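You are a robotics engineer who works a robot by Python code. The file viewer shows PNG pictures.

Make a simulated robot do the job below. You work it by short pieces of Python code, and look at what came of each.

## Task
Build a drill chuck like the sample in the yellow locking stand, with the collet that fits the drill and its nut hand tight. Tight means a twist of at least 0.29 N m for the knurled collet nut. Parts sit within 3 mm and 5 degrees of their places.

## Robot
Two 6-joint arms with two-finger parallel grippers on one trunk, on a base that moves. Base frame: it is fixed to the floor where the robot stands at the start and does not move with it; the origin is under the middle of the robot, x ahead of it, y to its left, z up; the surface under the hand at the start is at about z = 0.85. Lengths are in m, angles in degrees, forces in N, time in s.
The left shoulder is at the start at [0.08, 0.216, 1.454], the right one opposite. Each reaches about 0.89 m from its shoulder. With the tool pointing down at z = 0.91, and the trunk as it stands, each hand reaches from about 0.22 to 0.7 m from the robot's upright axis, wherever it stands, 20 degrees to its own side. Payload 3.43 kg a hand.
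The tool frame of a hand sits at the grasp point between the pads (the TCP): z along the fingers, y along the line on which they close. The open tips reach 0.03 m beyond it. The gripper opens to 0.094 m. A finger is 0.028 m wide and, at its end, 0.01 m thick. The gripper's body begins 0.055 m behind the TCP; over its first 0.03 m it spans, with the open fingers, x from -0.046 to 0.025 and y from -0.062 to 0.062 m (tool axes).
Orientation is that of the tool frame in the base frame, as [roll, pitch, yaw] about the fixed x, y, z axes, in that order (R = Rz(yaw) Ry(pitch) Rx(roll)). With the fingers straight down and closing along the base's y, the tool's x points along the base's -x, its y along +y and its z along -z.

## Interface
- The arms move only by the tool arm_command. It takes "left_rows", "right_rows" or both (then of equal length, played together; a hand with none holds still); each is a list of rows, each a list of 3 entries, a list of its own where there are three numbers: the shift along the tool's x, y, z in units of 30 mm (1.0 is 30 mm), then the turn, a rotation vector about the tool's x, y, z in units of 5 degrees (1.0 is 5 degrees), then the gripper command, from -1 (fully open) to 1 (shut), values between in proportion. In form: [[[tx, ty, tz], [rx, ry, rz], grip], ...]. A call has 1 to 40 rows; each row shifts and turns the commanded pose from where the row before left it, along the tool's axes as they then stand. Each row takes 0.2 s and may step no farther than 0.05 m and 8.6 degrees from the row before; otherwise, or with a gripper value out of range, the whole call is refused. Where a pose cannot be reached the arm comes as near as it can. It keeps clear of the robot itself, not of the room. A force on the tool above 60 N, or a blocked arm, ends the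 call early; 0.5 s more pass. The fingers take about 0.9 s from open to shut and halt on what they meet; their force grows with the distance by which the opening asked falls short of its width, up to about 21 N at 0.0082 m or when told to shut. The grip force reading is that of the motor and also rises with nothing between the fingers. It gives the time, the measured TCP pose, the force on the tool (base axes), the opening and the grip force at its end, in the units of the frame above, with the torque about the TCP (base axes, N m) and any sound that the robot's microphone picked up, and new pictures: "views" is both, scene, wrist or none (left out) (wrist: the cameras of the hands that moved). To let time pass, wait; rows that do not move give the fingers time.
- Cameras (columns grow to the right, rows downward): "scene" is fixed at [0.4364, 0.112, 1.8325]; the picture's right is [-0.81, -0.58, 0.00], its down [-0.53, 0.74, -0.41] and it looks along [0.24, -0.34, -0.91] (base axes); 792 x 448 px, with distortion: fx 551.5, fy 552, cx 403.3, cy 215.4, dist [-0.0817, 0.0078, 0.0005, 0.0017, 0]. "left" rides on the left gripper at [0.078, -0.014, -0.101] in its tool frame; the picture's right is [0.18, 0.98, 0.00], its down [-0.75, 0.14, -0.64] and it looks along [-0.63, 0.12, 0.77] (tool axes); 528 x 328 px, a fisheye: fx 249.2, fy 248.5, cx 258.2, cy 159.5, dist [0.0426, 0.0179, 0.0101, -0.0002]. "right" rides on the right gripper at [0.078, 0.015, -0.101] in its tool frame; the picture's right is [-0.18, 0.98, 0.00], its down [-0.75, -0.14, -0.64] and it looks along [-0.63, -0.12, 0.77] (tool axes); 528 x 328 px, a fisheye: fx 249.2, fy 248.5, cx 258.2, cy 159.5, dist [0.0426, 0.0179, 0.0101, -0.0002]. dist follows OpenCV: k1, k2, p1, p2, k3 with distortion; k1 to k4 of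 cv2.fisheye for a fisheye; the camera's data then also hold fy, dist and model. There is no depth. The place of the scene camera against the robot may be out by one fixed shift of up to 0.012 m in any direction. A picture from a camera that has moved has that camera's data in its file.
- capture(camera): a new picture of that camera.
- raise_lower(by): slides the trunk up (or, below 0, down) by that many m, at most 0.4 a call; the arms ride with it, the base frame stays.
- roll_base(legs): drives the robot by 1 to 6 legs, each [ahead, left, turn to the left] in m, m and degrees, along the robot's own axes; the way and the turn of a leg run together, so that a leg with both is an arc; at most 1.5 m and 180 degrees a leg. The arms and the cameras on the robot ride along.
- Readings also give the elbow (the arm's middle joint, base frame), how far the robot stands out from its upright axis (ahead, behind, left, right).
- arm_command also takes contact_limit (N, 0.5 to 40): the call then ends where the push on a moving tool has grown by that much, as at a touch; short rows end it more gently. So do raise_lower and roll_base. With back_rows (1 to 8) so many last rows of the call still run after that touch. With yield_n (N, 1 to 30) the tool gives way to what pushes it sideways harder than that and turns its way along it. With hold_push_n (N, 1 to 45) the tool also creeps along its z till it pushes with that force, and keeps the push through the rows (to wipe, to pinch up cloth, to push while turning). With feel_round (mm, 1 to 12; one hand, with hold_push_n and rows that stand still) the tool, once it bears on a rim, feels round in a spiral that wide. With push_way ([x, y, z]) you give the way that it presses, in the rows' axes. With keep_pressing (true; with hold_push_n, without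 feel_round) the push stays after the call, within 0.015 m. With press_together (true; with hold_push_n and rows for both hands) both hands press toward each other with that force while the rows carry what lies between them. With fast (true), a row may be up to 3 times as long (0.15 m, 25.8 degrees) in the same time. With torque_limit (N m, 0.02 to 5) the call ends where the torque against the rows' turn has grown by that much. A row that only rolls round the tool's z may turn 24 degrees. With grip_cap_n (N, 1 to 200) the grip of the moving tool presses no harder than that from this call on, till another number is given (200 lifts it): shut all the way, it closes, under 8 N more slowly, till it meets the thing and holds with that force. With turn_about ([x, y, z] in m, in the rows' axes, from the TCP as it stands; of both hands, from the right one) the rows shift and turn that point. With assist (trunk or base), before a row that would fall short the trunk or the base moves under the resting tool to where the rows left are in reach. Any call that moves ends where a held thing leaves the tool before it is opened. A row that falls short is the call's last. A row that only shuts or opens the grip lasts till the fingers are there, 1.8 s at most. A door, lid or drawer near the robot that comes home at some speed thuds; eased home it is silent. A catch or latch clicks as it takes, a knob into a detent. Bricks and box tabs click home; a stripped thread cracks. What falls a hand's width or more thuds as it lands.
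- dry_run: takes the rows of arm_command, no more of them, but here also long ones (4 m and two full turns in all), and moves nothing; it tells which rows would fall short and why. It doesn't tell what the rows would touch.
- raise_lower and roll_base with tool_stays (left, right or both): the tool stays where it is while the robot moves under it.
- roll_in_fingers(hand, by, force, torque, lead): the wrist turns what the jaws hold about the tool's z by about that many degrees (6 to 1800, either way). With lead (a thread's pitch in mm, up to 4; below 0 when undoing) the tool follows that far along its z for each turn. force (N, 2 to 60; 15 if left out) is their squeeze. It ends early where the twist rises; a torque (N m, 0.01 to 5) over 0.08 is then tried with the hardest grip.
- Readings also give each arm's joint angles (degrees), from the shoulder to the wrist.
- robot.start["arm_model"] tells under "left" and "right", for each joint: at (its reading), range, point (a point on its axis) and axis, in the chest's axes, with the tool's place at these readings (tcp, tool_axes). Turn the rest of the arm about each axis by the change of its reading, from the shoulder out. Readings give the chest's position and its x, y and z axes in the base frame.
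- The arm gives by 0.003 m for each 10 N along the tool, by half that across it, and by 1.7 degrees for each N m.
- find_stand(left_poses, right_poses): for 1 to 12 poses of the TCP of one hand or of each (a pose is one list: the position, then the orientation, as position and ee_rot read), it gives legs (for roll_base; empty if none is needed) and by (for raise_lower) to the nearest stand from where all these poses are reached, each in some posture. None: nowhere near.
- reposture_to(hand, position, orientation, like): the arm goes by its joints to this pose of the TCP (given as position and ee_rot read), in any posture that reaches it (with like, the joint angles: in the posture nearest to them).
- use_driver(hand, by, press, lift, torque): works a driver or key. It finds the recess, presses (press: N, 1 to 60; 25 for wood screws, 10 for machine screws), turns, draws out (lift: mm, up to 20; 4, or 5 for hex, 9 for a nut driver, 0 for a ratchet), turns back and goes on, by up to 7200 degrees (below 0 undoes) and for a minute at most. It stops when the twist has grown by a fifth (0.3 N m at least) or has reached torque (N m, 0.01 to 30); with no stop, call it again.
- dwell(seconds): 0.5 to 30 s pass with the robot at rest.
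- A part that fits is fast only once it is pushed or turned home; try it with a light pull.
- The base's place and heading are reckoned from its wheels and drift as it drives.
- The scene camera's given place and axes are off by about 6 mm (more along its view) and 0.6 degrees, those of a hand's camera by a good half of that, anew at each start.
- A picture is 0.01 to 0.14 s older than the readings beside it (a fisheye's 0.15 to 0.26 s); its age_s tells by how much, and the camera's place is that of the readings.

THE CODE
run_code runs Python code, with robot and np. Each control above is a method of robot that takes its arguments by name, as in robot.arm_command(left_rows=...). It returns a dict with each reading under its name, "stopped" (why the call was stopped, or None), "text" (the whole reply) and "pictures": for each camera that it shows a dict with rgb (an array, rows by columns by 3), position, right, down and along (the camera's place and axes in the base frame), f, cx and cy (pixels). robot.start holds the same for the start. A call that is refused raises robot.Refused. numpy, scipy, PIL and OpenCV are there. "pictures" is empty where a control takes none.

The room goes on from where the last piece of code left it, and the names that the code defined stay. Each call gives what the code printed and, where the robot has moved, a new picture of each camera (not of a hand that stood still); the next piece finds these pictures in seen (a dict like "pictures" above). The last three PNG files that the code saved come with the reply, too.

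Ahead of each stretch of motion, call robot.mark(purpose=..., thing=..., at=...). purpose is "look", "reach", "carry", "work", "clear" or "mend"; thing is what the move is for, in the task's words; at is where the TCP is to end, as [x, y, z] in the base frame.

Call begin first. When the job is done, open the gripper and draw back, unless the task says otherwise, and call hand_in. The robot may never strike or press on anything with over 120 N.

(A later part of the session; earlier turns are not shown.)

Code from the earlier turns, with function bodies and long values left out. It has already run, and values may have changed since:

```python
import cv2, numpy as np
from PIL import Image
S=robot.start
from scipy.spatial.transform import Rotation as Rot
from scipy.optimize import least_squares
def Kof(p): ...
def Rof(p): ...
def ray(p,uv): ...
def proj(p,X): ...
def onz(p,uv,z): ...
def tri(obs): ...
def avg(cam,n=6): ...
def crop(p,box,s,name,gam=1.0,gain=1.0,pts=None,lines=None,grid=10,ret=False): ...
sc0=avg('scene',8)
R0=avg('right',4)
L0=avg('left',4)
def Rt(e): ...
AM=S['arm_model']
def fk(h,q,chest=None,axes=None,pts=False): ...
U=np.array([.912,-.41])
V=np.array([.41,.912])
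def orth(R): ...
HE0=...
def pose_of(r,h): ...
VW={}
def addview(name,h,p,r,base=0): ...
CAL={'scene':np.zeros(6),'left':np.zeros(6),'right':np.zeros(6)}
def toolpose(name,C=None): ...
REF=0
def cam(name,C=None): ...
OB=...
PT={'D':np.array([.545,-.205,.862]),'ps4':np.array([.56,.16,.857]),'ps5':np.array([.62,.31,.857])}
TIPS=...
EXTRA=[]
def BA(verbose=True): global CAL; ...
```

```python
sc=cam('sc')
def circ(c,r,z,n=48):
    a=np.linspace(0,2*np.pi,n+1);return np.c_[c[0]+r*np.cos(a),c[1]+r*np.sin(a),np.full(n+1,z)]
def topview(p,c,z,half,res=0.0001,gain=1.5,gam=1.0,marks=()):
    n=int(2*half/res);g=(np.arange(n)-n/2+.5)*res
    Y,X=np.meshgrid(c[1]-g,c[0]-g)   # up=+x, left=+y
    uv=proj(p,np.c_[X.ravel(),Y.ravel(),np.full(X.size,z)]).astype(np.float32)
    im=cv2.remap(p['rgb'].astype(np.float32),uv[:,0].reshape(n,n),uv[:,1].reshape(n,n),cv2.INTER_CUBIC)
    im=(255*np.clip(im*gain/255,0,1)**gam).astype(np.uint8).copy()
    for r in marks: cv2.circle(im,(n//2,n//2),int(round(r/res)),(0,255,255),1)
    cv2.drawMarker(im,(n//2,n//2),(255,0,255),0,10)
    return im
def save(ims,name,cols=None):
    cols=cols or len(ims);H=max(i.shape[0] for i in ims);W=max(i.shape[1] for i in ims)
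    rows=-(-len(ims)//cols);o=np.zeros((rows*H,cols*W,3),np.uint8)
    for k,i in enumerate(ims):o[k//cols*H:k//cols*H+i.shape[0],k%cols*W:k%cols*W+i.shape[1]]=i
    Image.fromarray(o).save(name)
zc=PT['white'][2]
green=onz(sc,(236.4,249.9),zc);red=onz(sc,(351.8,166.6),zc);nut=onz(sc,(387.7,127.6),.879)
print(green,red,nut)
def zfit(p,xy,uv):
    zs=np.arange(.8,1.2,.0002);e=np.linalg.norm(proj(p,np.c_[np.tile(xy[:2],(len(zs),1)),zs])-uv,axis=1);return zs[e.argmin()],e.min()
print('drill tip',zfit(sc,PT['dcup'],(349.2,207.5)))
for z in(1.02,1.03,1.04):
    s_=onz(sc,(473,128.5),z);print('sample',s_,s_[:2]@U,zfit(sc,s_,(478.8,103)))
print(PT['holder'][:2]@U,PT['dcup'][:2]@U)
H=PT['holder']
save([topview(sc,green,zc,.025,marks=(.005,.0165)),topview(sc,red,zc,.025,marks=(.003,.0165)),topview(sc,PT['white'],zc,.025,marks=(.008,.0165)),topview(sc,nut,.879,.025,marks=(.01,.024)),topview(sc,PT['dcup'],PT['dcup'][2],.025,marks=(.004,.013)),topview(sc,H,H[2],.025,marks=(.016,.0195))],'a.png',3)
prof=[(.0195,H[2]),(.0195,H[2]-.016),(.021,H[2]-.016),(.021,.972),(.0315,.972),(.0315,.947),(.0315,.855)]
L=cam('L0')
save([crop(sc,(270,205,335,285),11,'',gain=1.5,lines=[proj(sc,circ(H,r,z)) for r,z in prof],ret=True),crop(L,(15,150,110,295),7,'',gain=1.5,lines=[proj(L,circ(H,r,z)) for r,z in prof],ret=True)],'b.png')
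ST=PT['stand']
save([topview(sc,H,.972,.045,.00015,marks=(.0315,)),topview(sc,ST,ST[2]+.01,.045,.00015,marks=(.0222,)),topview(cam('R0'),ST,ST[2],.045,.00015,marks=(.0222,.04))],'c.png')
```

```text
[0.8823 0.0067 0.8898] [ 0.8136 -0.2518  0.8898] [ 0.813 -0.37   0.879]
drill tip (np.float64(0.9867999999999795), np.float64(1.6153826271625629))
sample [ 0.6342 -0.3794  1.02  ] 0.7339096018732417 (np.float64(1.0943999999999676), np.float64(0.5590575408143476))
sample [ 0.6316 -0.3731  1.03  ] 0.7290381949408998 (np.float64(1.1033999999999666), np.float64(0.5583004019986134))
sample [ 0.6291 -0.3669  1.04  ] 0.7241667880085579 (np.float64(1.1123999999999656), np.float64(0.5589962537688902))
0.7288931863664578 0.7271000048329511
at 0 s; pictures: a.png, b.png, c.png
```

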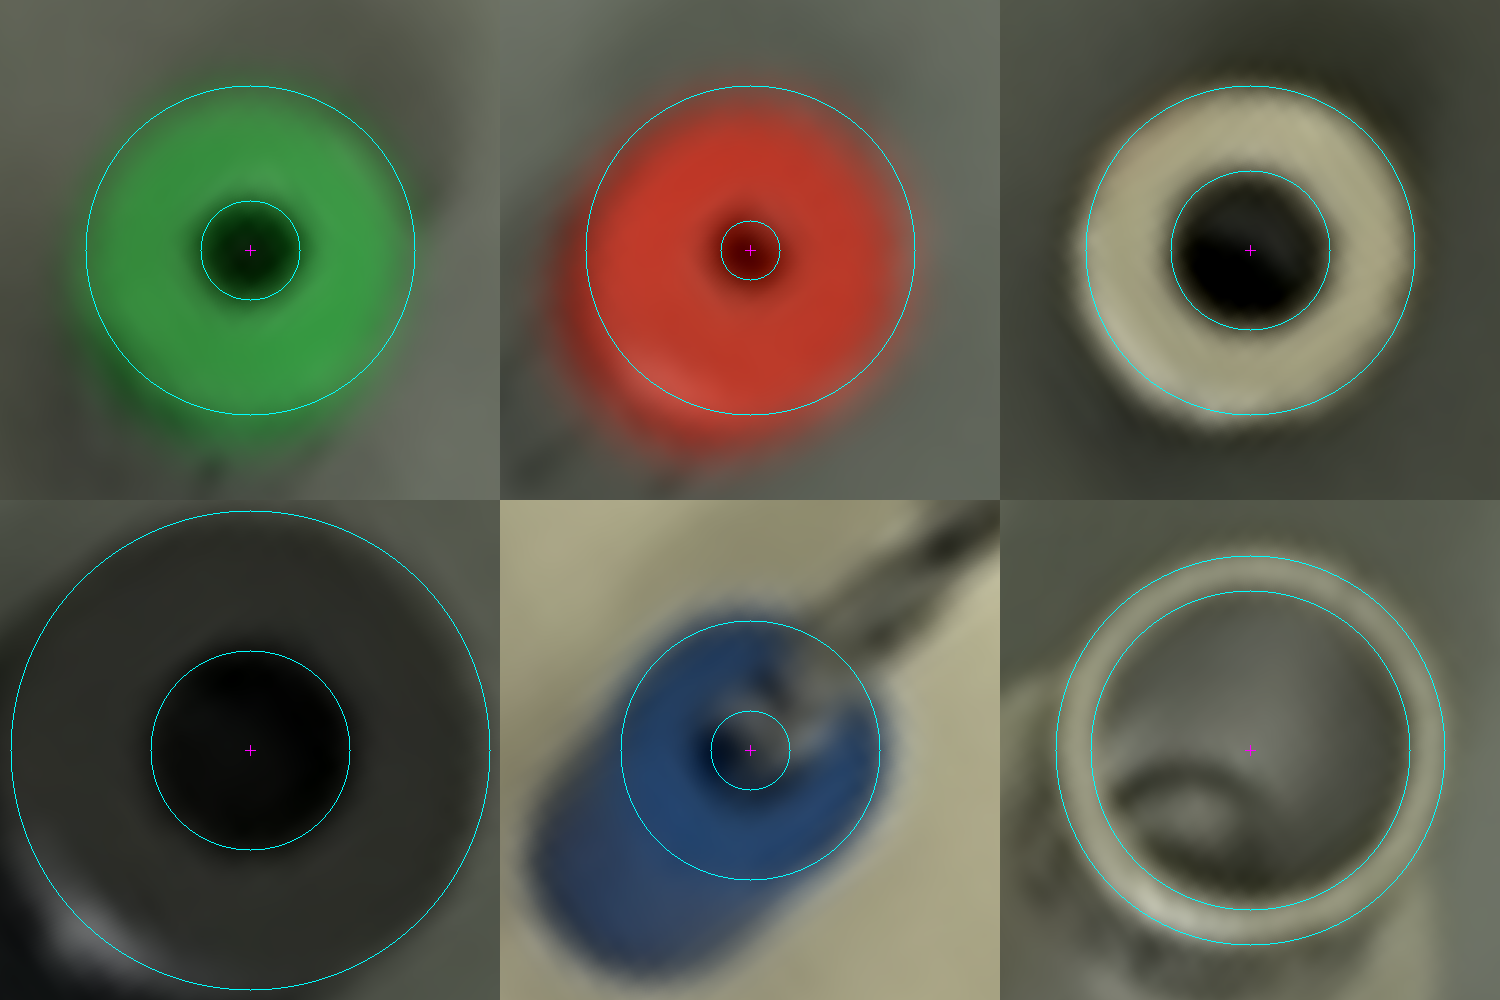

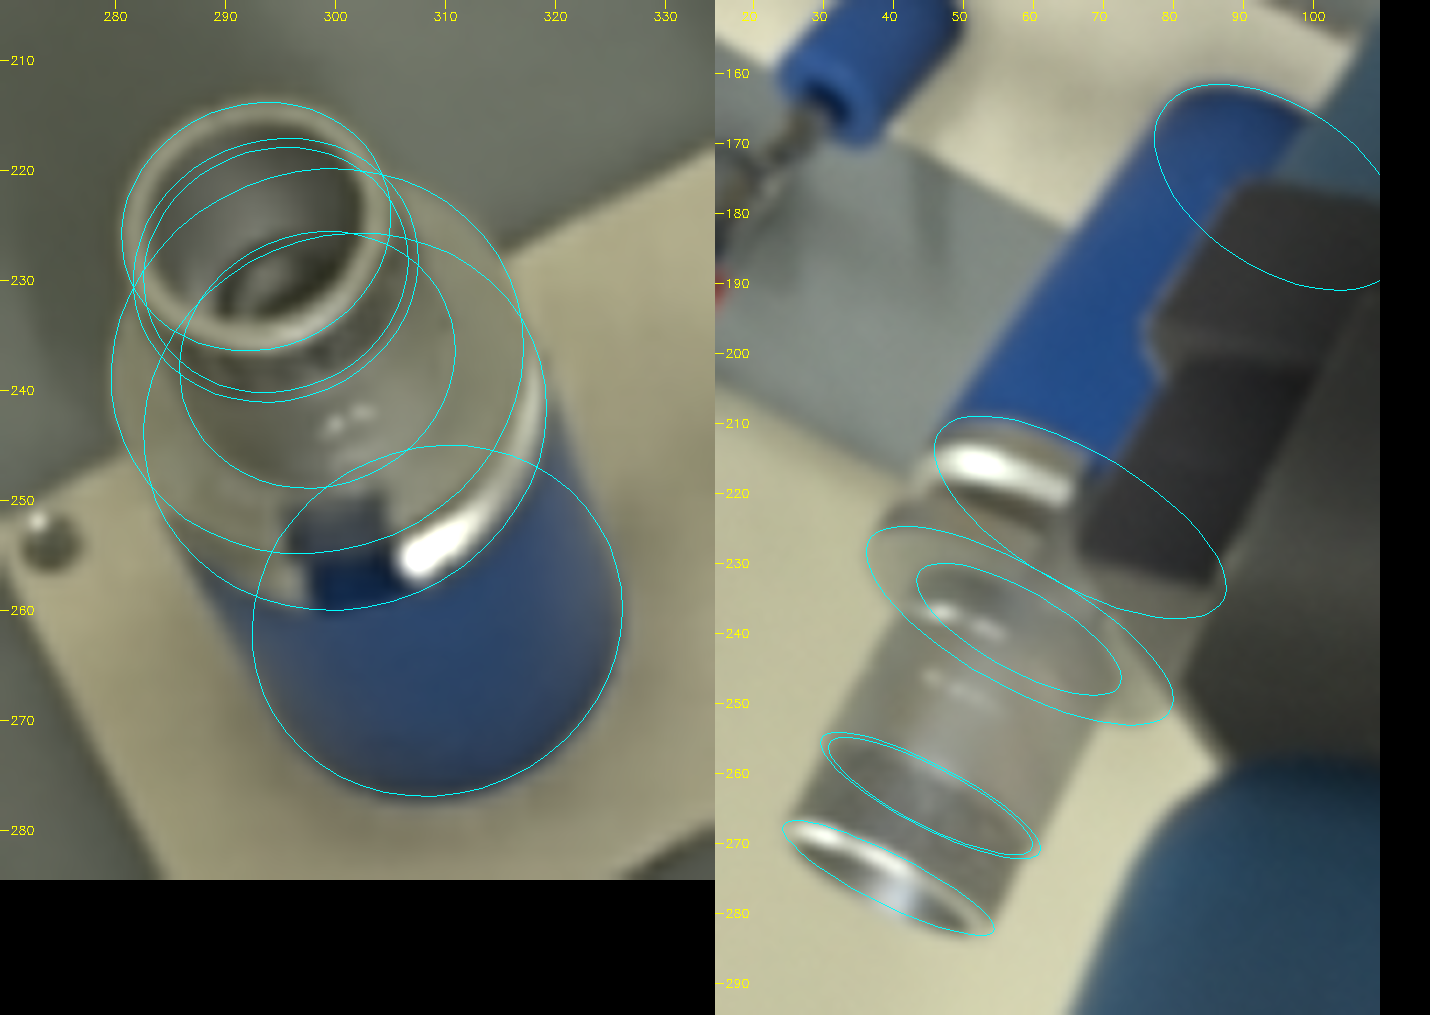

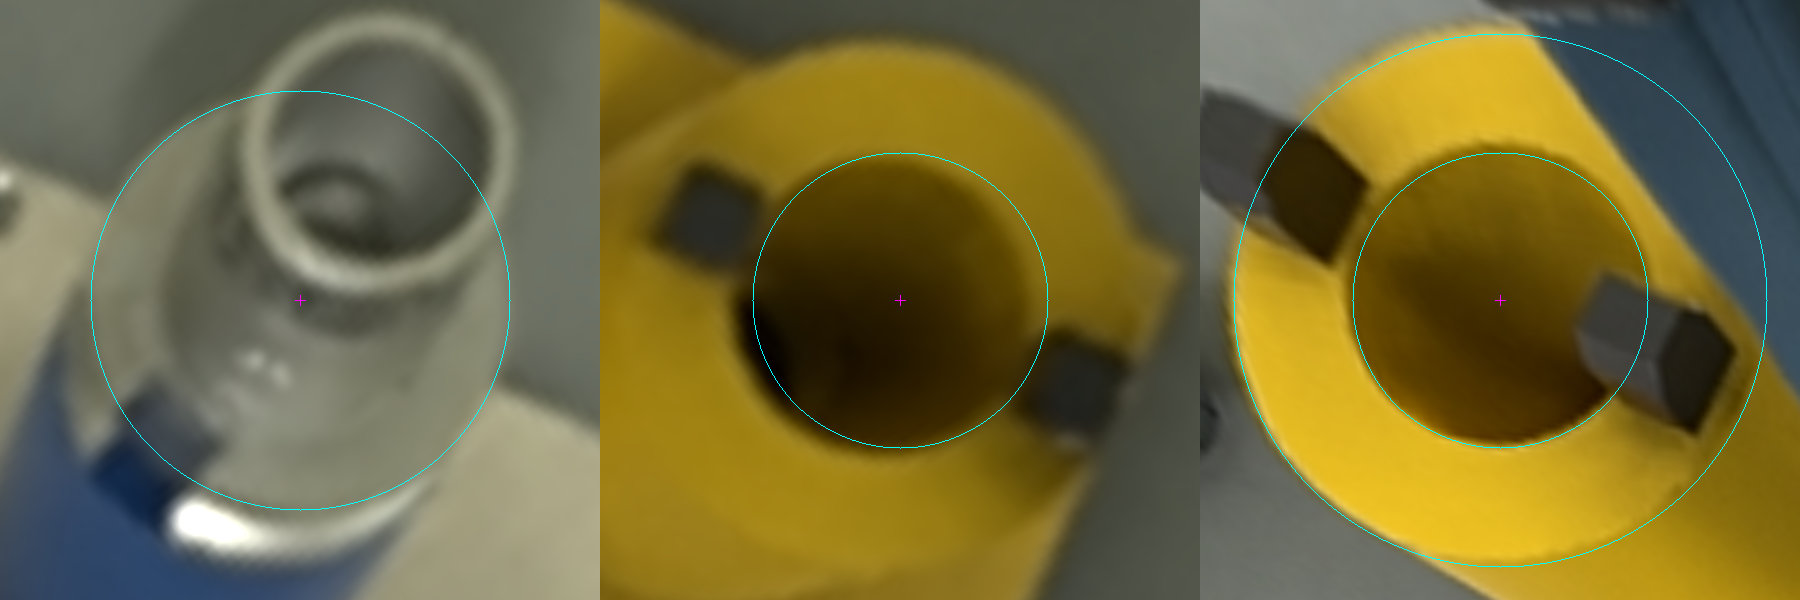

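```python
U=np.array([.909,-.417]);V=np.array([.417,.909]);U/=np.linalg.norm(U);V/=np.linalg.norm(V)
def Rd(yaw): return Rt([180,0,180+yaw])     # tool down; yaw 0 = start orientation
def yaw_of(R): return np.degrees(np.arctan2(-R[1,0],-R[0,0]))
m=AM['left'];p_=np.array(m['point']);L1=np.linalg.norm(p_[3]-p_[1]);L2=np.linalg.norm(p_[5]-p_[3])
a1=np.degrees(np.arctan2(np.hypot(*(p_[3]-p_[1])[:2]),-(p_[3]-p_[1])[2]))-m['at'][1]
a2=np.degrees(np.arctan2(np.hypot(*(p_[5]-p_[3])[:2]),-(p_[5]-p_[3])[2]))-m['at'][1]-m['at'][3]
print(L1,L2,a1,a2)
def ikd(h,X,st):
    x,y,hd,zs=st;c,s=np.cos(np.radians(hd)),np.sin(np.radians(hd));sy=.2157 if h=='left' else -.2157
    sh=np.array([x+c*.0796-s*sy,y+s*.0796+c*sy]);d=np.array(X[:2])-sh;r=np.hypot(*d);dz=zs-(X[2]+.205);D=np.hypot(r,dz)
    ce=(D*D-L1*L1-L2*L2)/(2*L1*L2)
    if ce>1: return r,D,None,-99,-99,0
    e=np.arccos(ce);t1=np.arctan2(r,dz)-np.arctan2(L2*np.sin(e),L1+L2*np.cos(e))
    j2=np.degrees(t1)-a1;j4=np.degrees(t1+e)-a2-j2
    return r,D,j2,j4,-(j2+j4),np.degrees(np.arctan2(d[1],d[0]))
DR=PT['dcup']
keyp=[('left','hold',[*H[:2],1.01]),('left','holdup',[*H[:2],1.115]),('left','stand',[*ST[:2],1.135]),('left','standlow',[*ST[:2],1.015]),('left','green',[*green[:2],.908]),('left','drill',[*DR[:2],.945]),('right','stand',[*ST[:2],1.165]),('right','standlow',[*ST[:2],1.055])]
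def marg(st):
    o=[]
    for h,n,X in keyp:
        r,D,j2,j4,j6,az=ikd(h,X,st);o+=[(L1+L2-D)*1000,(j6+115)*4 if j2 is not None else 99]
    return min(o)
best=[]
for u in np.arange(.04,.161,.01):
  b=(-999,)
  for v in np.arange(.35,.62,.01):
    for hd in range(-80,-50,2):
      for zs in (1.42,1.454,1.48,1.505):
        st=(*(u*U+v*V),hd,zs);mm=marg(st)
        if mm>b[0]:b=(mm,u,v,st)
  print(np.round(b[:3],3),np.round(b[3],3))
print(tri([(sc,(214.8,356.4)),(cam('R0'),(510.3,203.2))]))
def vcam(h,t,R):
    p=dict(VW['R0' if h=='right' else 'L0']['p']);c=CAL[h];o,Rc=HE0[h];Rr=R@Rc@Rot.from_rotvec(c[3:]).as_matrix()
    p.update(position=np.array(t)+R@(o+c[:3]),right=Rr[:,0],down=Rr[:,1],along=Rr[:,2]);return p
for yw in(0,15,25,35):
    print(yw,proj(vcam('right',[.575,-.255,1.075],Rd(yw)),[[.632,-.373,1.103],[.632,-.373,1.03],[*DR[:2],.985],[*DR[:2],.89],H,nut]).round().tolist())
for st in[(.27,.11,0,1.454),(.28,.09,0,1.454),(.3,.09,0,1.454),(.3,.075,0,1.454),(.28,.09,0,1.42)]:
    print(st,np.array(st[:2])@U,np.hypot(st[0]-.35,st[1]+.29),ikd('right',[*nut[:2],.897],st))
print(onz(sc,(497,372),0),onz(sc,(515,358),0.3),onz(sc,(601,302),.85))
```

```text
0.36427367459095916 0.31977321651445423 5.851300872597651 -6.637246057463386
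[-13.847   0.04    0.48 ] [  0.236   0.42  -78.      1.505]
[-12.217   0.05    0.49 ] [  0.25    0.425 -78.      1.505]
[-9.916  0.06   0.51 ] [  0.267   0.439 -80.      1.505]
[-7.834  0.07   0.52 ] [  0.28    0.443 -80.      1.505]
[-6.552  0.08   0.52 ] [  0.29    0.439 -78.      1.505]
[-6.51  0.09  0.53] [  0.303   0.444 -78.      1.505]
[-5.091  0.1    0.54 ] [  0.316   0.449 -80.      1.505]
[-3.831  0.11   0.53 ] [  0.321   0.436 -76.      1.505]
[-4.117  0.12   0.53 ] [  0.33    0.432 -74.      1.505]
[-4.58  0.13  0.55] [  0.347   0.446 -76.      1.505]
[-4.665  0.14   0.58 ] [  0.369   0.469 -80.      1.505]
[-5.063  0.15   0.57 ] [  0.374   0.456 -76.      1.505]
[-6.836  0.16   0.58 ] [  0.387   0.46  -76.      1.505]
(array([0.7807, 0.1726, 0.8971]), [array([0.1, 0.4]), array([-0.2,  0.3])])
0 [[113.0, 259.0], [142.0, 188.0], [369.0, 193.0], [348.0, 146.0], [433.0, 224.0], [219.0, 196.0]]
15 [[76.0, 234.0], [115.0, 164.0], [333.0, 210.0], [320.0, 161.0], [387.0, 249.0], [182.0, 185.0]]
25 [[52.0, 213.0], [100.0, 143.0], [309.0, 217.0], [300.0, 168.0], [355.0, 261.0], [158.0, 174.0]]
35 [[29.0, 188.0], [87.0, 120.0], [284.0, 222.0], [279.0, 173.0], [323.0, 270.0], [136.0, 159.0]]
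(0.27, 0.11, 0, 1.454) 0.19954303956242517 0.4079215610874227 (np.float64(0.5334335625124291), np.float64(0.6391051287657622), np.float64(31.223158542566406), np.float64(54.350625172301946), np.float64(-85.57378371486836), np.float64(-29.697636042734036))
(0.28, 0.09, 0, 1.454) 0.21697155820129604 0.38639358172723315 (np.float64(0.5149883463506192), np.float64(0.6237924309230958), np.float64(27.19342704988652), np.float64(61.05542448038682), np.float64(-88.24885153027334), np.float64(-28.31582918662127))
(0.3, 0.09, 0, 1.454) 0.23515001309829386 0.383275357934736 (np.float64(0.49747188119875835), np.float64(0.6094114148778569), np.float64(23.694519160123626), np.float64(66.64168319915424), np.float64(-90.33620235927788), np.float64(-29.408507513649074))
(0.3, 0.075, 0, 1.454) 0.24140448149107283 0.3684087403957729 (np.float64(0.4902805499305291), np.float64(0.6035553144825931), np.float64(22.32464651384214), np.float64(68.76881822518247), np.float64(-91.09346473902461), np.float64(-27.881261267945188))
(0.28, 0.09, 0, 1.42) 0.21697155820129604 0.38639358172723315 (np.float64(0.5149883463506192), np.float64(0.6052577937349879), np.float64(26.586338297035073), np.float64(68.15812957765891), np.float64(-94.74446787469398), np.float64(-28.31582918662127))
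[ 0.3358 -0.2715  0.    ] [ 0.3303 -0.2669  0.3   ] [ 0.2873 -0.3031  0.85  ]
at 0 s; pictures: none, as the robot has not moved
```

```python
for zs in(1.508,1.48,1.454,1.42,1.38):
  for z in(.908,.94,.96,1.01,1.06,1.09,1.11,1.125,1.135,1.15,1.165,1.18):
    ok=[r for r in np.arange(.3,.7,.001) if (lambda k:k[2] is not None and k[4]>-114 and k[1]<L1+L2-.004)(ikd('left',[.0796+r,.2157,z],(0,0,0,zs)))]
    print(zs,z,np.round([ok[0],ok[-1]],3),end=' | ')
  print()
print(robot.dry_run(left_rows=[[[-.09/.03,0,0],[0,0,0],-1],[[-.02/.03,0,0],[0,0,0],-1],[[-.02/.03,0,0],[0,0,0],-1],[[-.01/.03,0,0],[0,0,0],-1],[[-.01/.03,0,0],[0,0,0],-1],[[-.01/.03,0,0],[0,0,0],-1],[[-.01/.03,0,0],[0,0,0],-1]])['text'])
print(robot.dry_run(left_rows=[[[0,0,-1/3],[0,0,0],-1]]*16)['text'])
```

```text
1.508 0.908 [0.3   0.553] | 1.508 0.94 [0.3   0.575] | 1.508 0.96 [0.3   0.587] | 1.508 1.01 [0.3   0.613] | 1.508 1.06 [0.44  0.635] | 1.508 1.09 [0.5   0.645] | 1.508 1.11 [0.528 0.652] | 1.508 1.125 [0.546 0.656] | 1.508 1.135 [0.557 0.658] | 1.508 1.15 [0.572 0.662] | 1.508 1.165 [0.585 0.665] | 1.508 1.18 [0.597 0.668] | 
1.48 0.908 [0.3   0.572] | 1.48 0.94 [0.3   0.591] | 1.48 0.96 [0.3   0.602] | 1.48 1.01 [0.359 0.626] | 1.48 1.06 [0.496 0.645] | 1.48 1.09 [0.538 0.654] | 1.48 1.11 [0.56  0.659] | 1.48 1.125 [0.575 0.663] | 1.48 1.135 [0.584 0.665] | 1.48 1.15 [0.596 0.668] | 1.48 1.165 [0.607 0.671] | 1.48 1.18 [0.616 0.673] | 
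1.454 0.908 [0.3   0.588] | 1.454 0.94 [0.3   0.605] | 1.454 0.96 [0.3   0.615] | 1.454 1.01 [0.45  0.636] | 1.454 1.06 [0.533 0.653] | 1.454 1.09 [0.566 0.661] | 1.454 1.11 [0.585 0.665] | 1.454 1.125 [0.596 0.668] | 1.454 1.135 [0.604 0.67 ] | 1.454 1.15 [0.614 0.672] | 1.454 1.165 [0.623 0.674] | 1.454 1.18 [0.631 0.676] | 
1.42 0.908 [0.3   0.606] | 1.42 0.94 [0.3   0.621] | 1.42 0.96 [0.405 0.63 ] | 1.42 1.01 [0.512 0.648] | 1.42 1.06 [0.57  0.662] | 1.42 1.09 [0.596 0.668] | 1.42 1.11 [0.61  0.671] | 1.42 1.125 [0.619 0.674] | 1.42 1.135 [0.625 0.675] | 1.42 1.15 [0.633 0.676] | 1.42 1.165 [0.64  0.678] | 1.42 1.18 [0.646 0.679] | 
1.38 0.908 [0.342 0.625] | 1.38 0.94 [0.459 0.638] | 1.38 0.96 [0.496 0.645] | 1.38 1.01 [0.56  0.659] | 1.38 1.06 [0.603 0.67 ] | 1.38 1.09 [0.622 0.674] | 1.38 1.11 [0.633 0.676] | 1.38 1.125 [0.64  0.678] | 1.38 1.135 [0.644 0.678] | 1.38 1.15 [0.649 0.679] | 1.38 1.165 [0.654 0.679] | 1.38 1.18 [0.659 0.68 ] | 
left hand would fall short: row 5, 6, 7 (row 5: the arm is stretched; short by 0.007 m and 0.0 degrees; the last pose is in reach with the trunk moved by -0.1 m; with assist the robot looks for a place from which the rows are in reach)
left hand would fall short: row 5, 6, 7, 8, 9, 10, 11, 12, 13, 14, 15, 16 (row 5: joint 5 at its end (1 is at the shoulder); short by 0.008 m and 0.0 degrees; no clear posture reaches the last pose from here; it does with the base 0.0 m ahead and -0.45 to the left; it does with the tool turned by [0.0, -30.0, 0.0] degrees about the base axes; with assist the robot looks for a place from which the rows are in reach)
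at 0 s; pictures: scene
```

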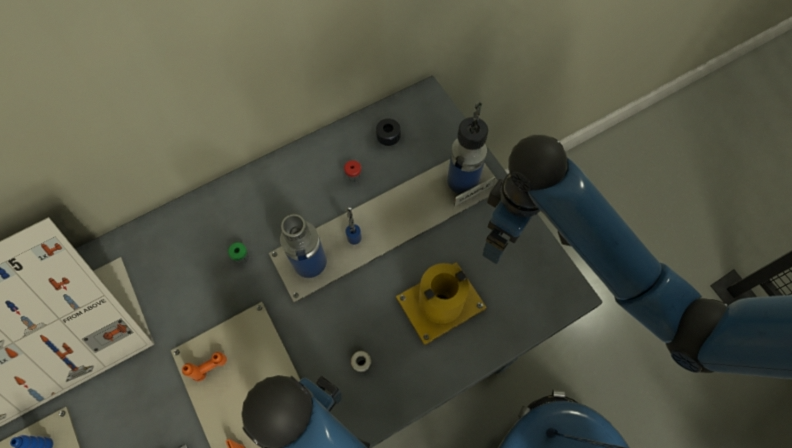

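```python
from scipy.spatial.transform import Slerp
LAST=S;GR={'left':-1.,'right':-1.}
CMD={h:pose_of(S,h) for h in('left','right')}
def gw(w): return float(np.clip(1-2*w/.094,-1,1))
def blend(pts,rad):
    pts=[np.array(p,float) for p in pts];out=[pts[0]]
    rad=np.broadcast_to(rad,(max(len(pts)-2,1),))
    for i in range(1,len(pts)-1):
        a,b,c=out[-1],pts[i],pts[i+1];la=np.linalg.norm(b-a);lc=np.linalg.norm(c-b)
        p0=b+(a-b)*min(rad[i-1]/max(la,1e-9),1);p2=b+(c-b)*min(rad[i-1]/lc,1 if i==len(pts)-2 else .5)
        out+=[(1-s)**2*p0+2*s*(1-s)*b+s*s*p2 for s in np.linspace(0,1,20)]
    out.append(pts[-1]);return np.array(out)
def plan(h,pts,R1=None,n=None,step=.03,rstep=7.5,rad=.04,rspan=(0,1),start=None):
    t0,R0_=start or CMD[h];R1=R0_ if R1 is None else R1
    P_=blend([t0]+list(pts),rad);d=np.r_[0,np.cumsum(np.linalg.norm(np.diff(P_,axis=0),axis=1)+1e-12)]
    ang=np.degrees(np.linalg.norm(Rot.from_matrix(R0_.T@R1).as_rotvec()))
    if n is None: n=int(np.ceil(max(1.25*d[-1]/step,1.25*ang/rstep/(rspan[1]-rspan[0]),2)))
    x=(np.arange(n)+.5)/n;w=np.minimum(1,np.minimum(x,1-x)/.2);s=np.cumsum(w)/w.sum()
    sl=Slerp([0,1],Rot.from_matrix([R0_,R1]))
    return [(np.array([np.interp(k*d[-1],d,P_[:,j]) for j in range(3)]),sl(np.clip((k-rspan[0])/(rspan[1]-rspan[0]),0,1)).as_matrix()) for k in s]
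def torows(h,poses,g=None):
    t,R=CMD[h];rows=[];g=GR[h] if g is None else g;g=np.broadcast_to(g,(len(poses),))
    for (t1,R1),gg in zip(poses,g):
        rows.append([(R.T@(t1-t)/.03).tolist(),(np.degrees(Rot.from_matrix(R.T@R1).as_rotvec())/5).tolist(),float(gg)]);t,R=t1,R1
    return rows
def show(r,hs=('left','right')):
    print('t',r.get('clock'),'stopped:',r['stopped'],'chest',r.get('chest position'),'base',r.get('robot x, y, heading'))
    for h in hs:
        t,R=pose_of(r,h)
        print(h,'pos',t,'cmd',CMD[h][0],'yaw %.2f'%yaw_of(R),'z',R[:,2],'F',r[h+'_ft_force'],'T',r[h+'_wrist_torque'],'w',r[h+'_gripper_width'],'gf',r[h+'_gripper_force'],r[h+'_joint angles'])
    known=set(S.keys())
    for ln in r['text'].split('\n'):
        if ln.split(':')[0] not in known: print('  >',ln)
def go(left=None,right=None,gl=None,gr=None,dry=False,**kw):
    global LAST
    a={}
    if left is not None:a['left_rows']=torows('left',left,gl)
    if right is not None:a['right_rows']=torows('right',right,gr)
    if dry: print(robot.dry_run(**a)['text']);return
    r=robot.arm_command(**a,**kw);LAST=r
    for h,p in(('left',left),('right',right)):
        if p is not None:
            GR[h]=a[h+'_rows'][-1][2]
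            CMD[h]=p[-1] if (r['stopped'] is None and 'hold_push_n' not in kw and 'yield_n' not in kw) else pose_of(r,h)
    show(r,[k[:-5] for k in a]);return r
def sync(r):
    global LAST
    LAST=r
    for h in CMD: CMD[h]=pose_of(r,h)
    show(r)
robot.mark(purpose='reach',thing='knurled collet nut',at=[0.813,-0.37,0.90])
sync(robot.raise_lower(by=0.053))
pp=plan('right',[[.575,-.255,1.075]],Rd(28))
go(right=pp,dry=True)
r=go(right=pp,gr=-1)
addview('R1','right',avg('right',4),r);addview('L1','left',avg('left',4),r)
crop(VW['R1']['p'],(0,0,528,328),3,'a.png',gain=1.3,grid=20)
crop(VW['R1']['p'],(20,70,190,240),7,'b.png',gain=1.5)
crop(VW['L1']['p'],(0,0,528,328),3,'c.png',gain=1.2,grid=20)
```

```text
t 1.2 stopped: None chest [0.001, 0.0008, 1.5062] base [0.0011, 0.0003, 0.1]
left pos [0.5715 0.1613 1.0524] cmd [0.5715 0.1613 1.0524] yaw 0.00 z [-0. -0. -1.] F [-0.2, 0.8, -0.1] T [0.01, 0.02, 0.0] w 0.094 gf 0.1 [-6.4, 24.0, 0.0, 84.8, 0.0, -108.8, 6.4]
right pos [ 0.4919 -0.2673  1.0527] cmd [ 0.4919 -0.2673  1.0527] yaw -0.00 z [-0.0001  0.0008 -1.    ] F [0.4, 1.0, -0.3] T [0.01, 0.01, -0.01] w 0.0939 gf 0.0 [7.2, 11.9, 0.0, 102.6, 0.0, -114.5, -7.2]
every row is in reach
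t 2.8 stopped: None chest [0.0007, 0.001, 1.5062] base [0.0011, 0.0003, 0.1]
right pos [ 0.575  -0.2547  1.0751] cmd [ 0.575 -0.255  1.075] yaw 27.84 z [ 0.0003 -0.0052 -1.    ] F [0.1, -0.1, 0.5] T [-0.03, 0.01, 0.0] w 0.0939 gf 0.0 [4.4, 25.3, 0.0, 86.8, -0.3, -112.1, -32.4]
  > right joints allow a turn about the tool's z of: [200.0, -140.0]
at 3 s; pictures: scene, right, left, a.png, b.png, c.png
```

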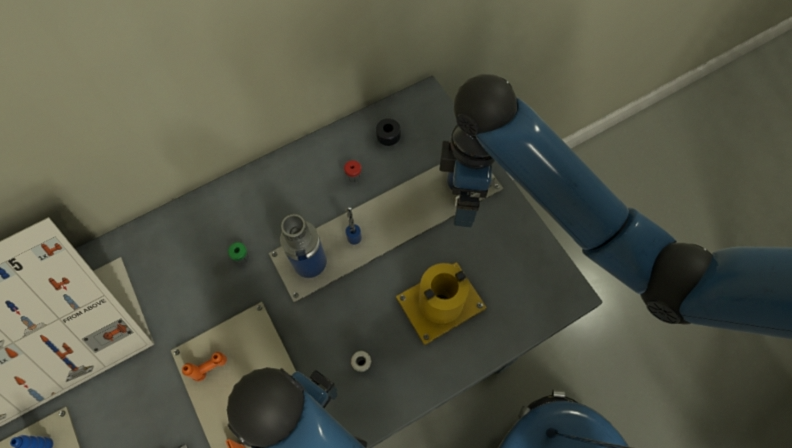

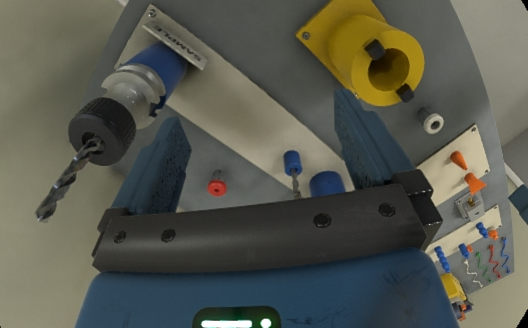

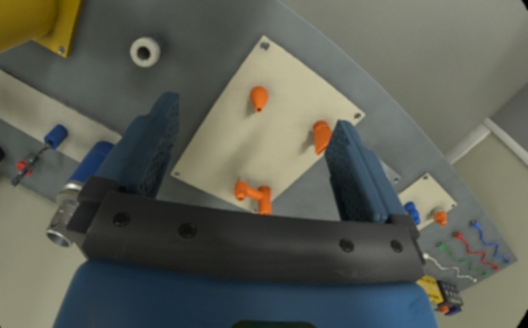

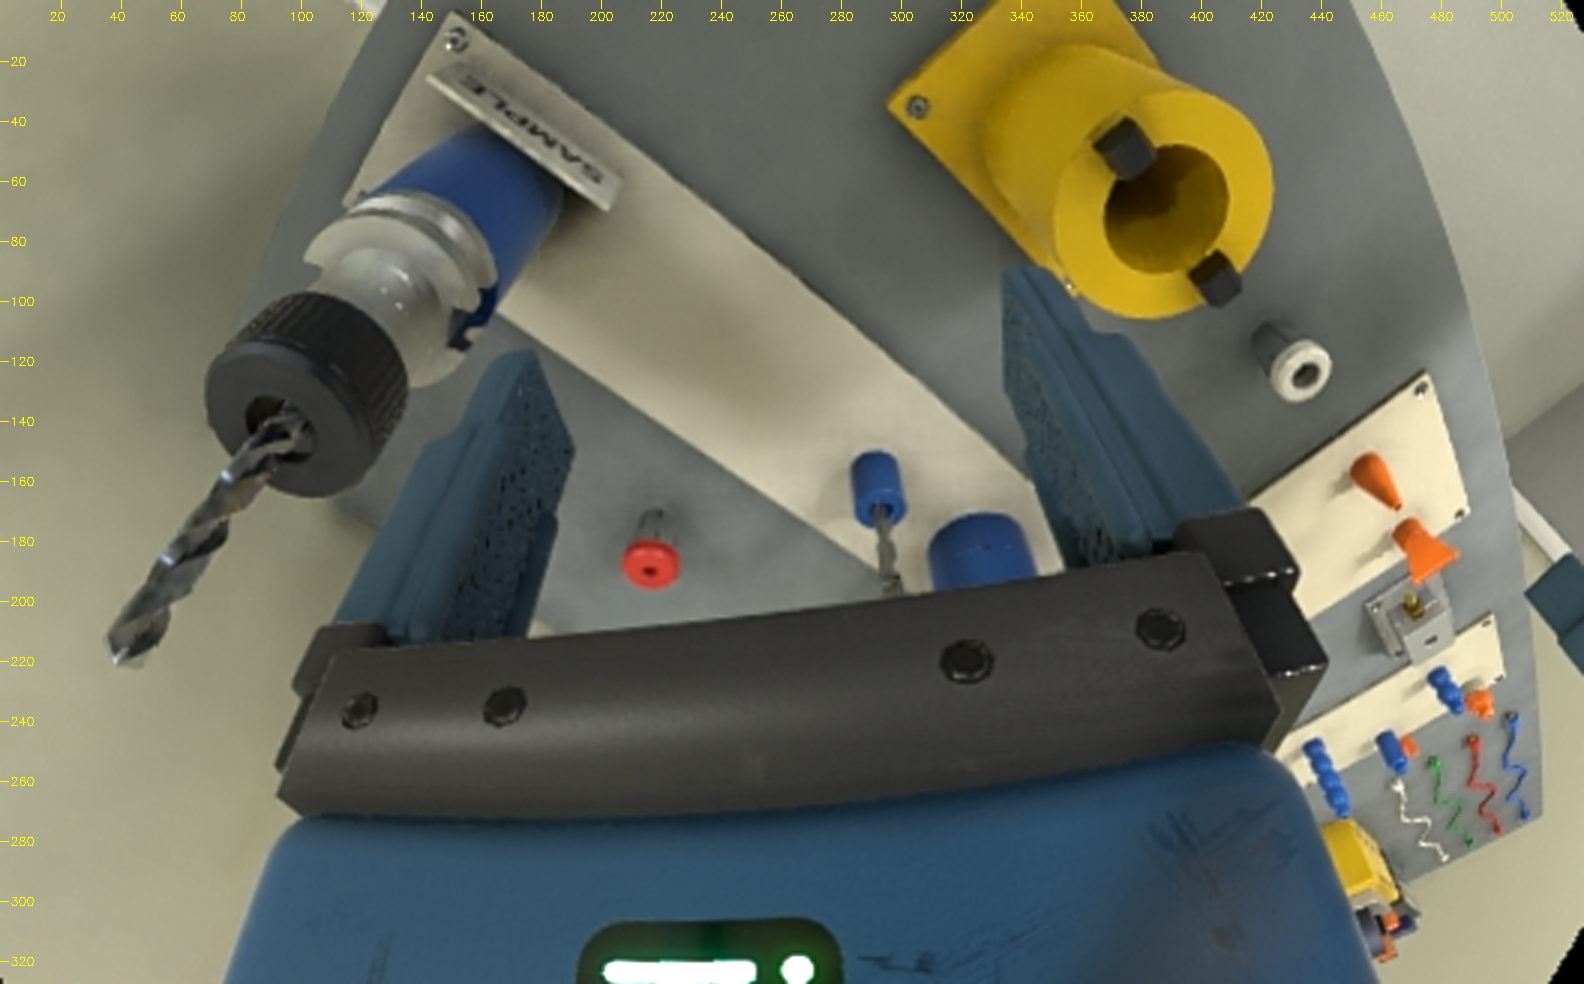

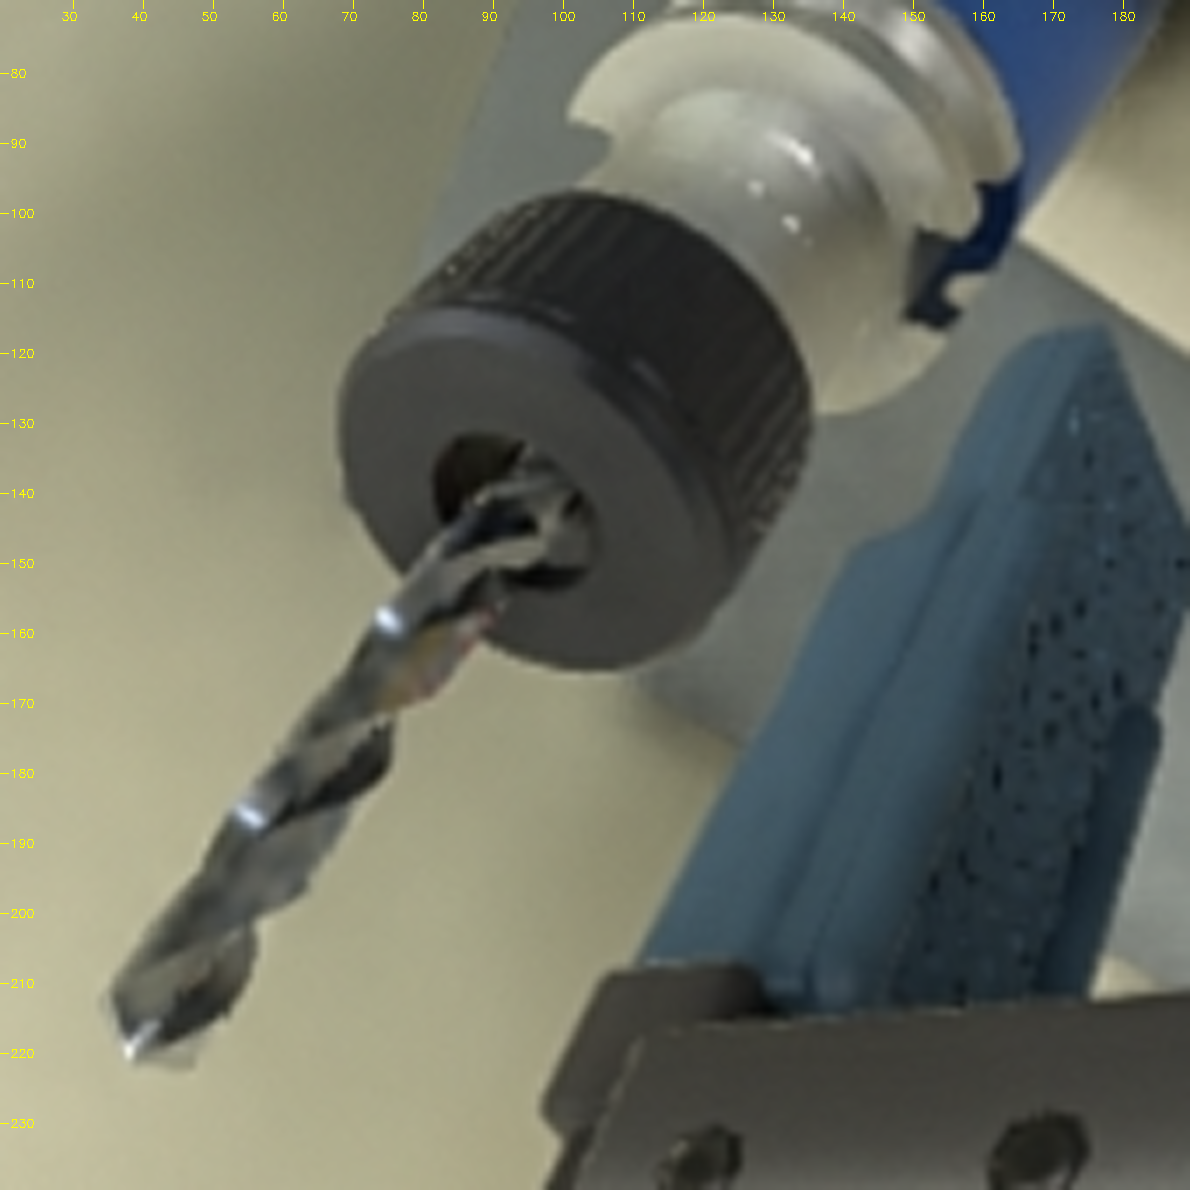

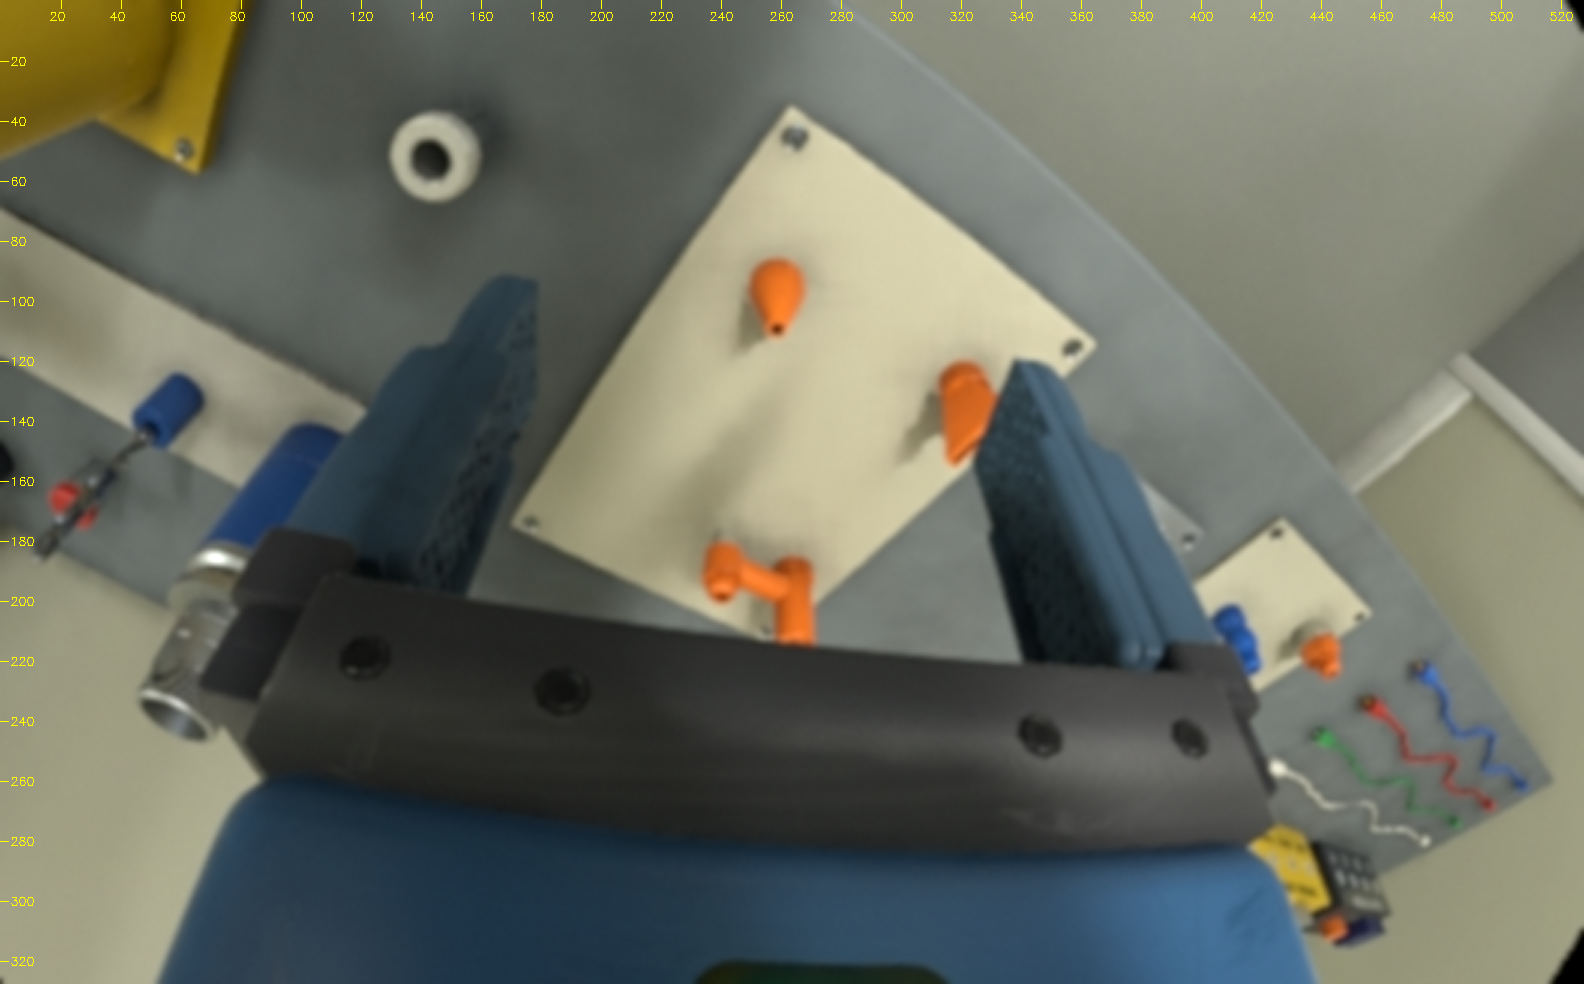

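```python
from scipy.ndimage import map_coordinates,gaussian_filter1d
def samp(p,X):
    uv=proj(p,X.reshape(-1,3));im=p['rgb'].astype(np.float32)
    return np.stack([map_coordinates(im[:,:,c],[uv[:,1],uv[:,0]],order=1,mode='nearest') for c in range(3)],-1).reshape(X.shape[:-1]+(3,))
def fitcirc(p,c,r,dr=.002,search=.004,sign=0,ang=(0,360),fixr=False):
    c=np.array(c,float);a=np.radians(np.linspace(*ang,60,endpoint=False));D=np.c_[np.cos(a),np.sin(a),0*a]
    px=np.linalg.norm(c-p['position'])/p['f']
    def G(I,ax):
        g=np.gradient(I,axis=ax) if ax is not None else I
        return np.linalg.norm(g,axis=-1) if sign==0 else sign*g.sum(-1)
    if search:
        g=np.arange(-search,search+1e-9,max(px/3,search/14));O=np.array([[x,y,0] for x in g for y in g])
        e=samp(p,c+O[:,None]+(r+px*.8)*D)-samp(p,c+O[:,None]+(r-px*.8)*D)
        s=G(e,None);c=c+O[np.sqrt(np.clip(s,0,None)).mean(1).argmax()]
    for it in range(3):
        rs=np.linspace(r-dr,r+dr,61);I=samp(p,c+rs[None,:,None]*D[:,None,:])
        I=gaussian_filter1d(I,max(px*.5/(rs[1]-rs[0]),1),axis=1,mode='nearest');g=G(I,1)
        k=g.argmax(1);w=g.max(1);ok=(k>2)&(k<58)&(w>.3*np.median(w));E=(c+rs[k][:,None]*D)[ok]
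        s=least_squares(lambda x:np.r_[(np.hypot(E[:,0]-x[0],E[:,1]-x[1])-(r if fixr else x[2]))/px,(x[2]-r)*1e-3],[c[0],c[1],r],loss='cauchy',f_scale=.3,x_scale=px)
        c[:2]=s.x[:2];r=r if fixr else s.x[2]
    return c,r,np.median(abs(s.fun)),ok.mean()
FEAT={'white':(.0082,1),'red':(.0033,1),'green':(.0053,1),'stand':(.0225,1),'nut':(.010,1),'sample':(.010,1),'holder':(.016,1)}
for n in ['A','B','C','D','ps1','ps2','ps3','ps4','ps5','ps6','ps7','ps8']:FEAT[n]=(.0045,0 if len(n)==1 else 1)
def track(v,names,search=.004,store=True):
    p=cam(v);ims=[]
    for n in names:
        r,sg=FEAT[n]
        try: c,rr,e,f=fitcirc(p,PT[n],r,dr=.0025,search=search,sign=sg)
        except Exception as ex: print(v,n,'fail');continue
        uv=proj(p,c);print(v,n,np.round(uv,1),'shift',np.round((c-PT[n])[:2]*1000,1),'r %.2f e %.2f f %.2f'%(rr*1000,e,f))
        if store: OB.setdefault(n,{})[v]=tuple(uv)
        hf=max(r*1.6,.01);im=topview(p,c,c[2],hf,hf/100,marks=(rr,));cv2.putText(im,v+' '+n,(3,14),0,.5,(255,255,0),1);ims.append(im)
    return ims
PT.update(green=green,red=red,nut=nut,sample=tri([(sc,(473,128.5)),(cam('R1'),(93.2,142.5))])[0])
PT['ps6']=onz(sc,(274.2,253.6),.8557);PT['ps7']=onz(cam('R1'),(151.6,12.6),.8557)
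VW['sc1']=dict(h='scene',p=avg('scene',6))
ims=track('sc',['A','B','C','white','red','green','stand','nut','holder','ps1','ps2','ps3','ps6'],.002)+track('sc1',['ps7'])+track('R0',['B','C','D','white','stand'],.002)+track('L0',['A','white','ps4','ps5'],.002)
ims+=track('R1',['D','white','red','stand','sample','ps4','ps5','ps7'])+track('L1',['A','white','ps2','ps4','ps5','holder'])
save(ims,'a.png',8)
```

```text
sc A [401.7 297.8] shift [-0.   1.3] r 4.02 e 0.14 f 1.00
sc B [425.9 337. ] shift [-1.   0.9] r 4.85 e 0.10 f 1.00
sc C [479.8 304. ] shift [-0.1 -1.4] r 4.90 e 0.26 f 1.00
sc white [360.5 360.4] shift [-0.1 -0. ] r 8.01 e 0.09 f 1.00
sc red [351.9 166.8] shift [-0.4  0.4] r 3.16 e 0.08 f 1.00
sc green [236.4 250. ] shift [-0.1  0.1] r 4.90 e 0.04 f 1.00
sc stand [444.3 285.6] shift [ 0.2 -0.1] r 22.47 e 0.05 f 0.83
sc nut [387.7 127.6] shift [-0.1  0.1] r 10.37 e 0.05 f 1.00
sc holder [292.7 224.7] shift [ 0.5 -0.4] r 15.78 e 0.05 f 1.00
sc ps1 [295.7 295. ] shift [-0.9  0.3] r 4.79 e 0.10 f 1.00
sc ps2 [259.3 308. ] shift [-1.   0.7] r 4.39 e 0.13 f 1.00
sc ps3 [176.9 352. ] shift [-1.  -0.3] r 4.44 e 0.13 f 1.00
sc ps6 [274.2 254.2] shift [-0.8  0.8] r 4.85 e 0.09 f 1.00
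sc1 ps7 [496. 187.] shift [-0.   4.8] r 3.84 e 0.09 f 1.00
R0 B [437.4  66. ] shift [-0.9 -0.9] r 4.72 e 0.14 f 1.00
R0 C [354.6  28.3] shift [-0.2  0.1] r 5.08 e 0.16 f 1.00
R0 D [323.7  99.2] shift [-1.2 -0.7] r 3.70 e 0.30 f 1.00
R0 white [500.9 119.3] shift [0.5 0.7] r 7.96 e 0.16 f 1.00
R0 stand [429.2 129.9] shift [0.9 0.2] r 22.67 e 0.10 f 0.83
L0 A [35.2 63.4] shift [-0.3  1.4] r 4.39 e 0.12 f 1.00
L0 white [121.8  70.1] shift [ 0.5 -0.3] r 7.96 e 0.09 f 1.00
L0 ps4 [265.8  58.3] shift [-0.1  0. ] r 4.99 e 0.09 f 1.00
L0 ps5 [370.2 136.7] shift [-1.1 -0.6] r 4.29 e 0.19 f 1.00
R1 D [305.5  35.2] shift [-0.2 -0.9] r 5.13 e 0.11 f 1.00
R1 white [434.9 124.8] shift [-0.4 -0. ] r 8.23 e 0.14 f 1.00
R1 red [216.3 190. ] shift [ 0.6 -1.6] r 3.74 e 0.11 f 1.00
R1 stand [388.8  70. ] shift [ 0.2 -0.5] r 22.75 e 0.08 f 0.83
R1 sample [ 93.2 143. ] shift [ 1.  -1.5] r 10.74 e 0.20 f 0.92
R1 ps4 [473.3 129. ] shift [-0.9  0.7] r 4.97 e 0.14 f 1.00
R1 ps5 [486.  170.7] shift [-0.9 -0.3] r 4.23 e 0.11 f 1.00
R1 ps7 [152.9  12.8] shift [-0.   1.8] r 4.74 e 0.31 f 0.97
L1 A [61.4 49. ] shift [-0.9  2. ] r 4.62 e 0.17 f 1.00
L1 white [143.  53.] shift [-0.   0.5] r 7.87 e 0.07 f 1.00
L1 ps2 [176.5 173.3] shift [-1.8  1.3] r 3.85 e 0.13 f 1.00
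L1 ps4 [264.4  45.5] shift [-0.2  1.1] r 4.97 e 0.21 f 1.00
L1 ps5 [357.  115.3] shift [-1.2  0.4] r 4.14 e 0.17 f 1.00
L1 holder [ 57.4 239.8] shift [ 4.2 -2.5] r 16.00 e 0.11 f 0.90
at 3 s; pictures: a.png
```

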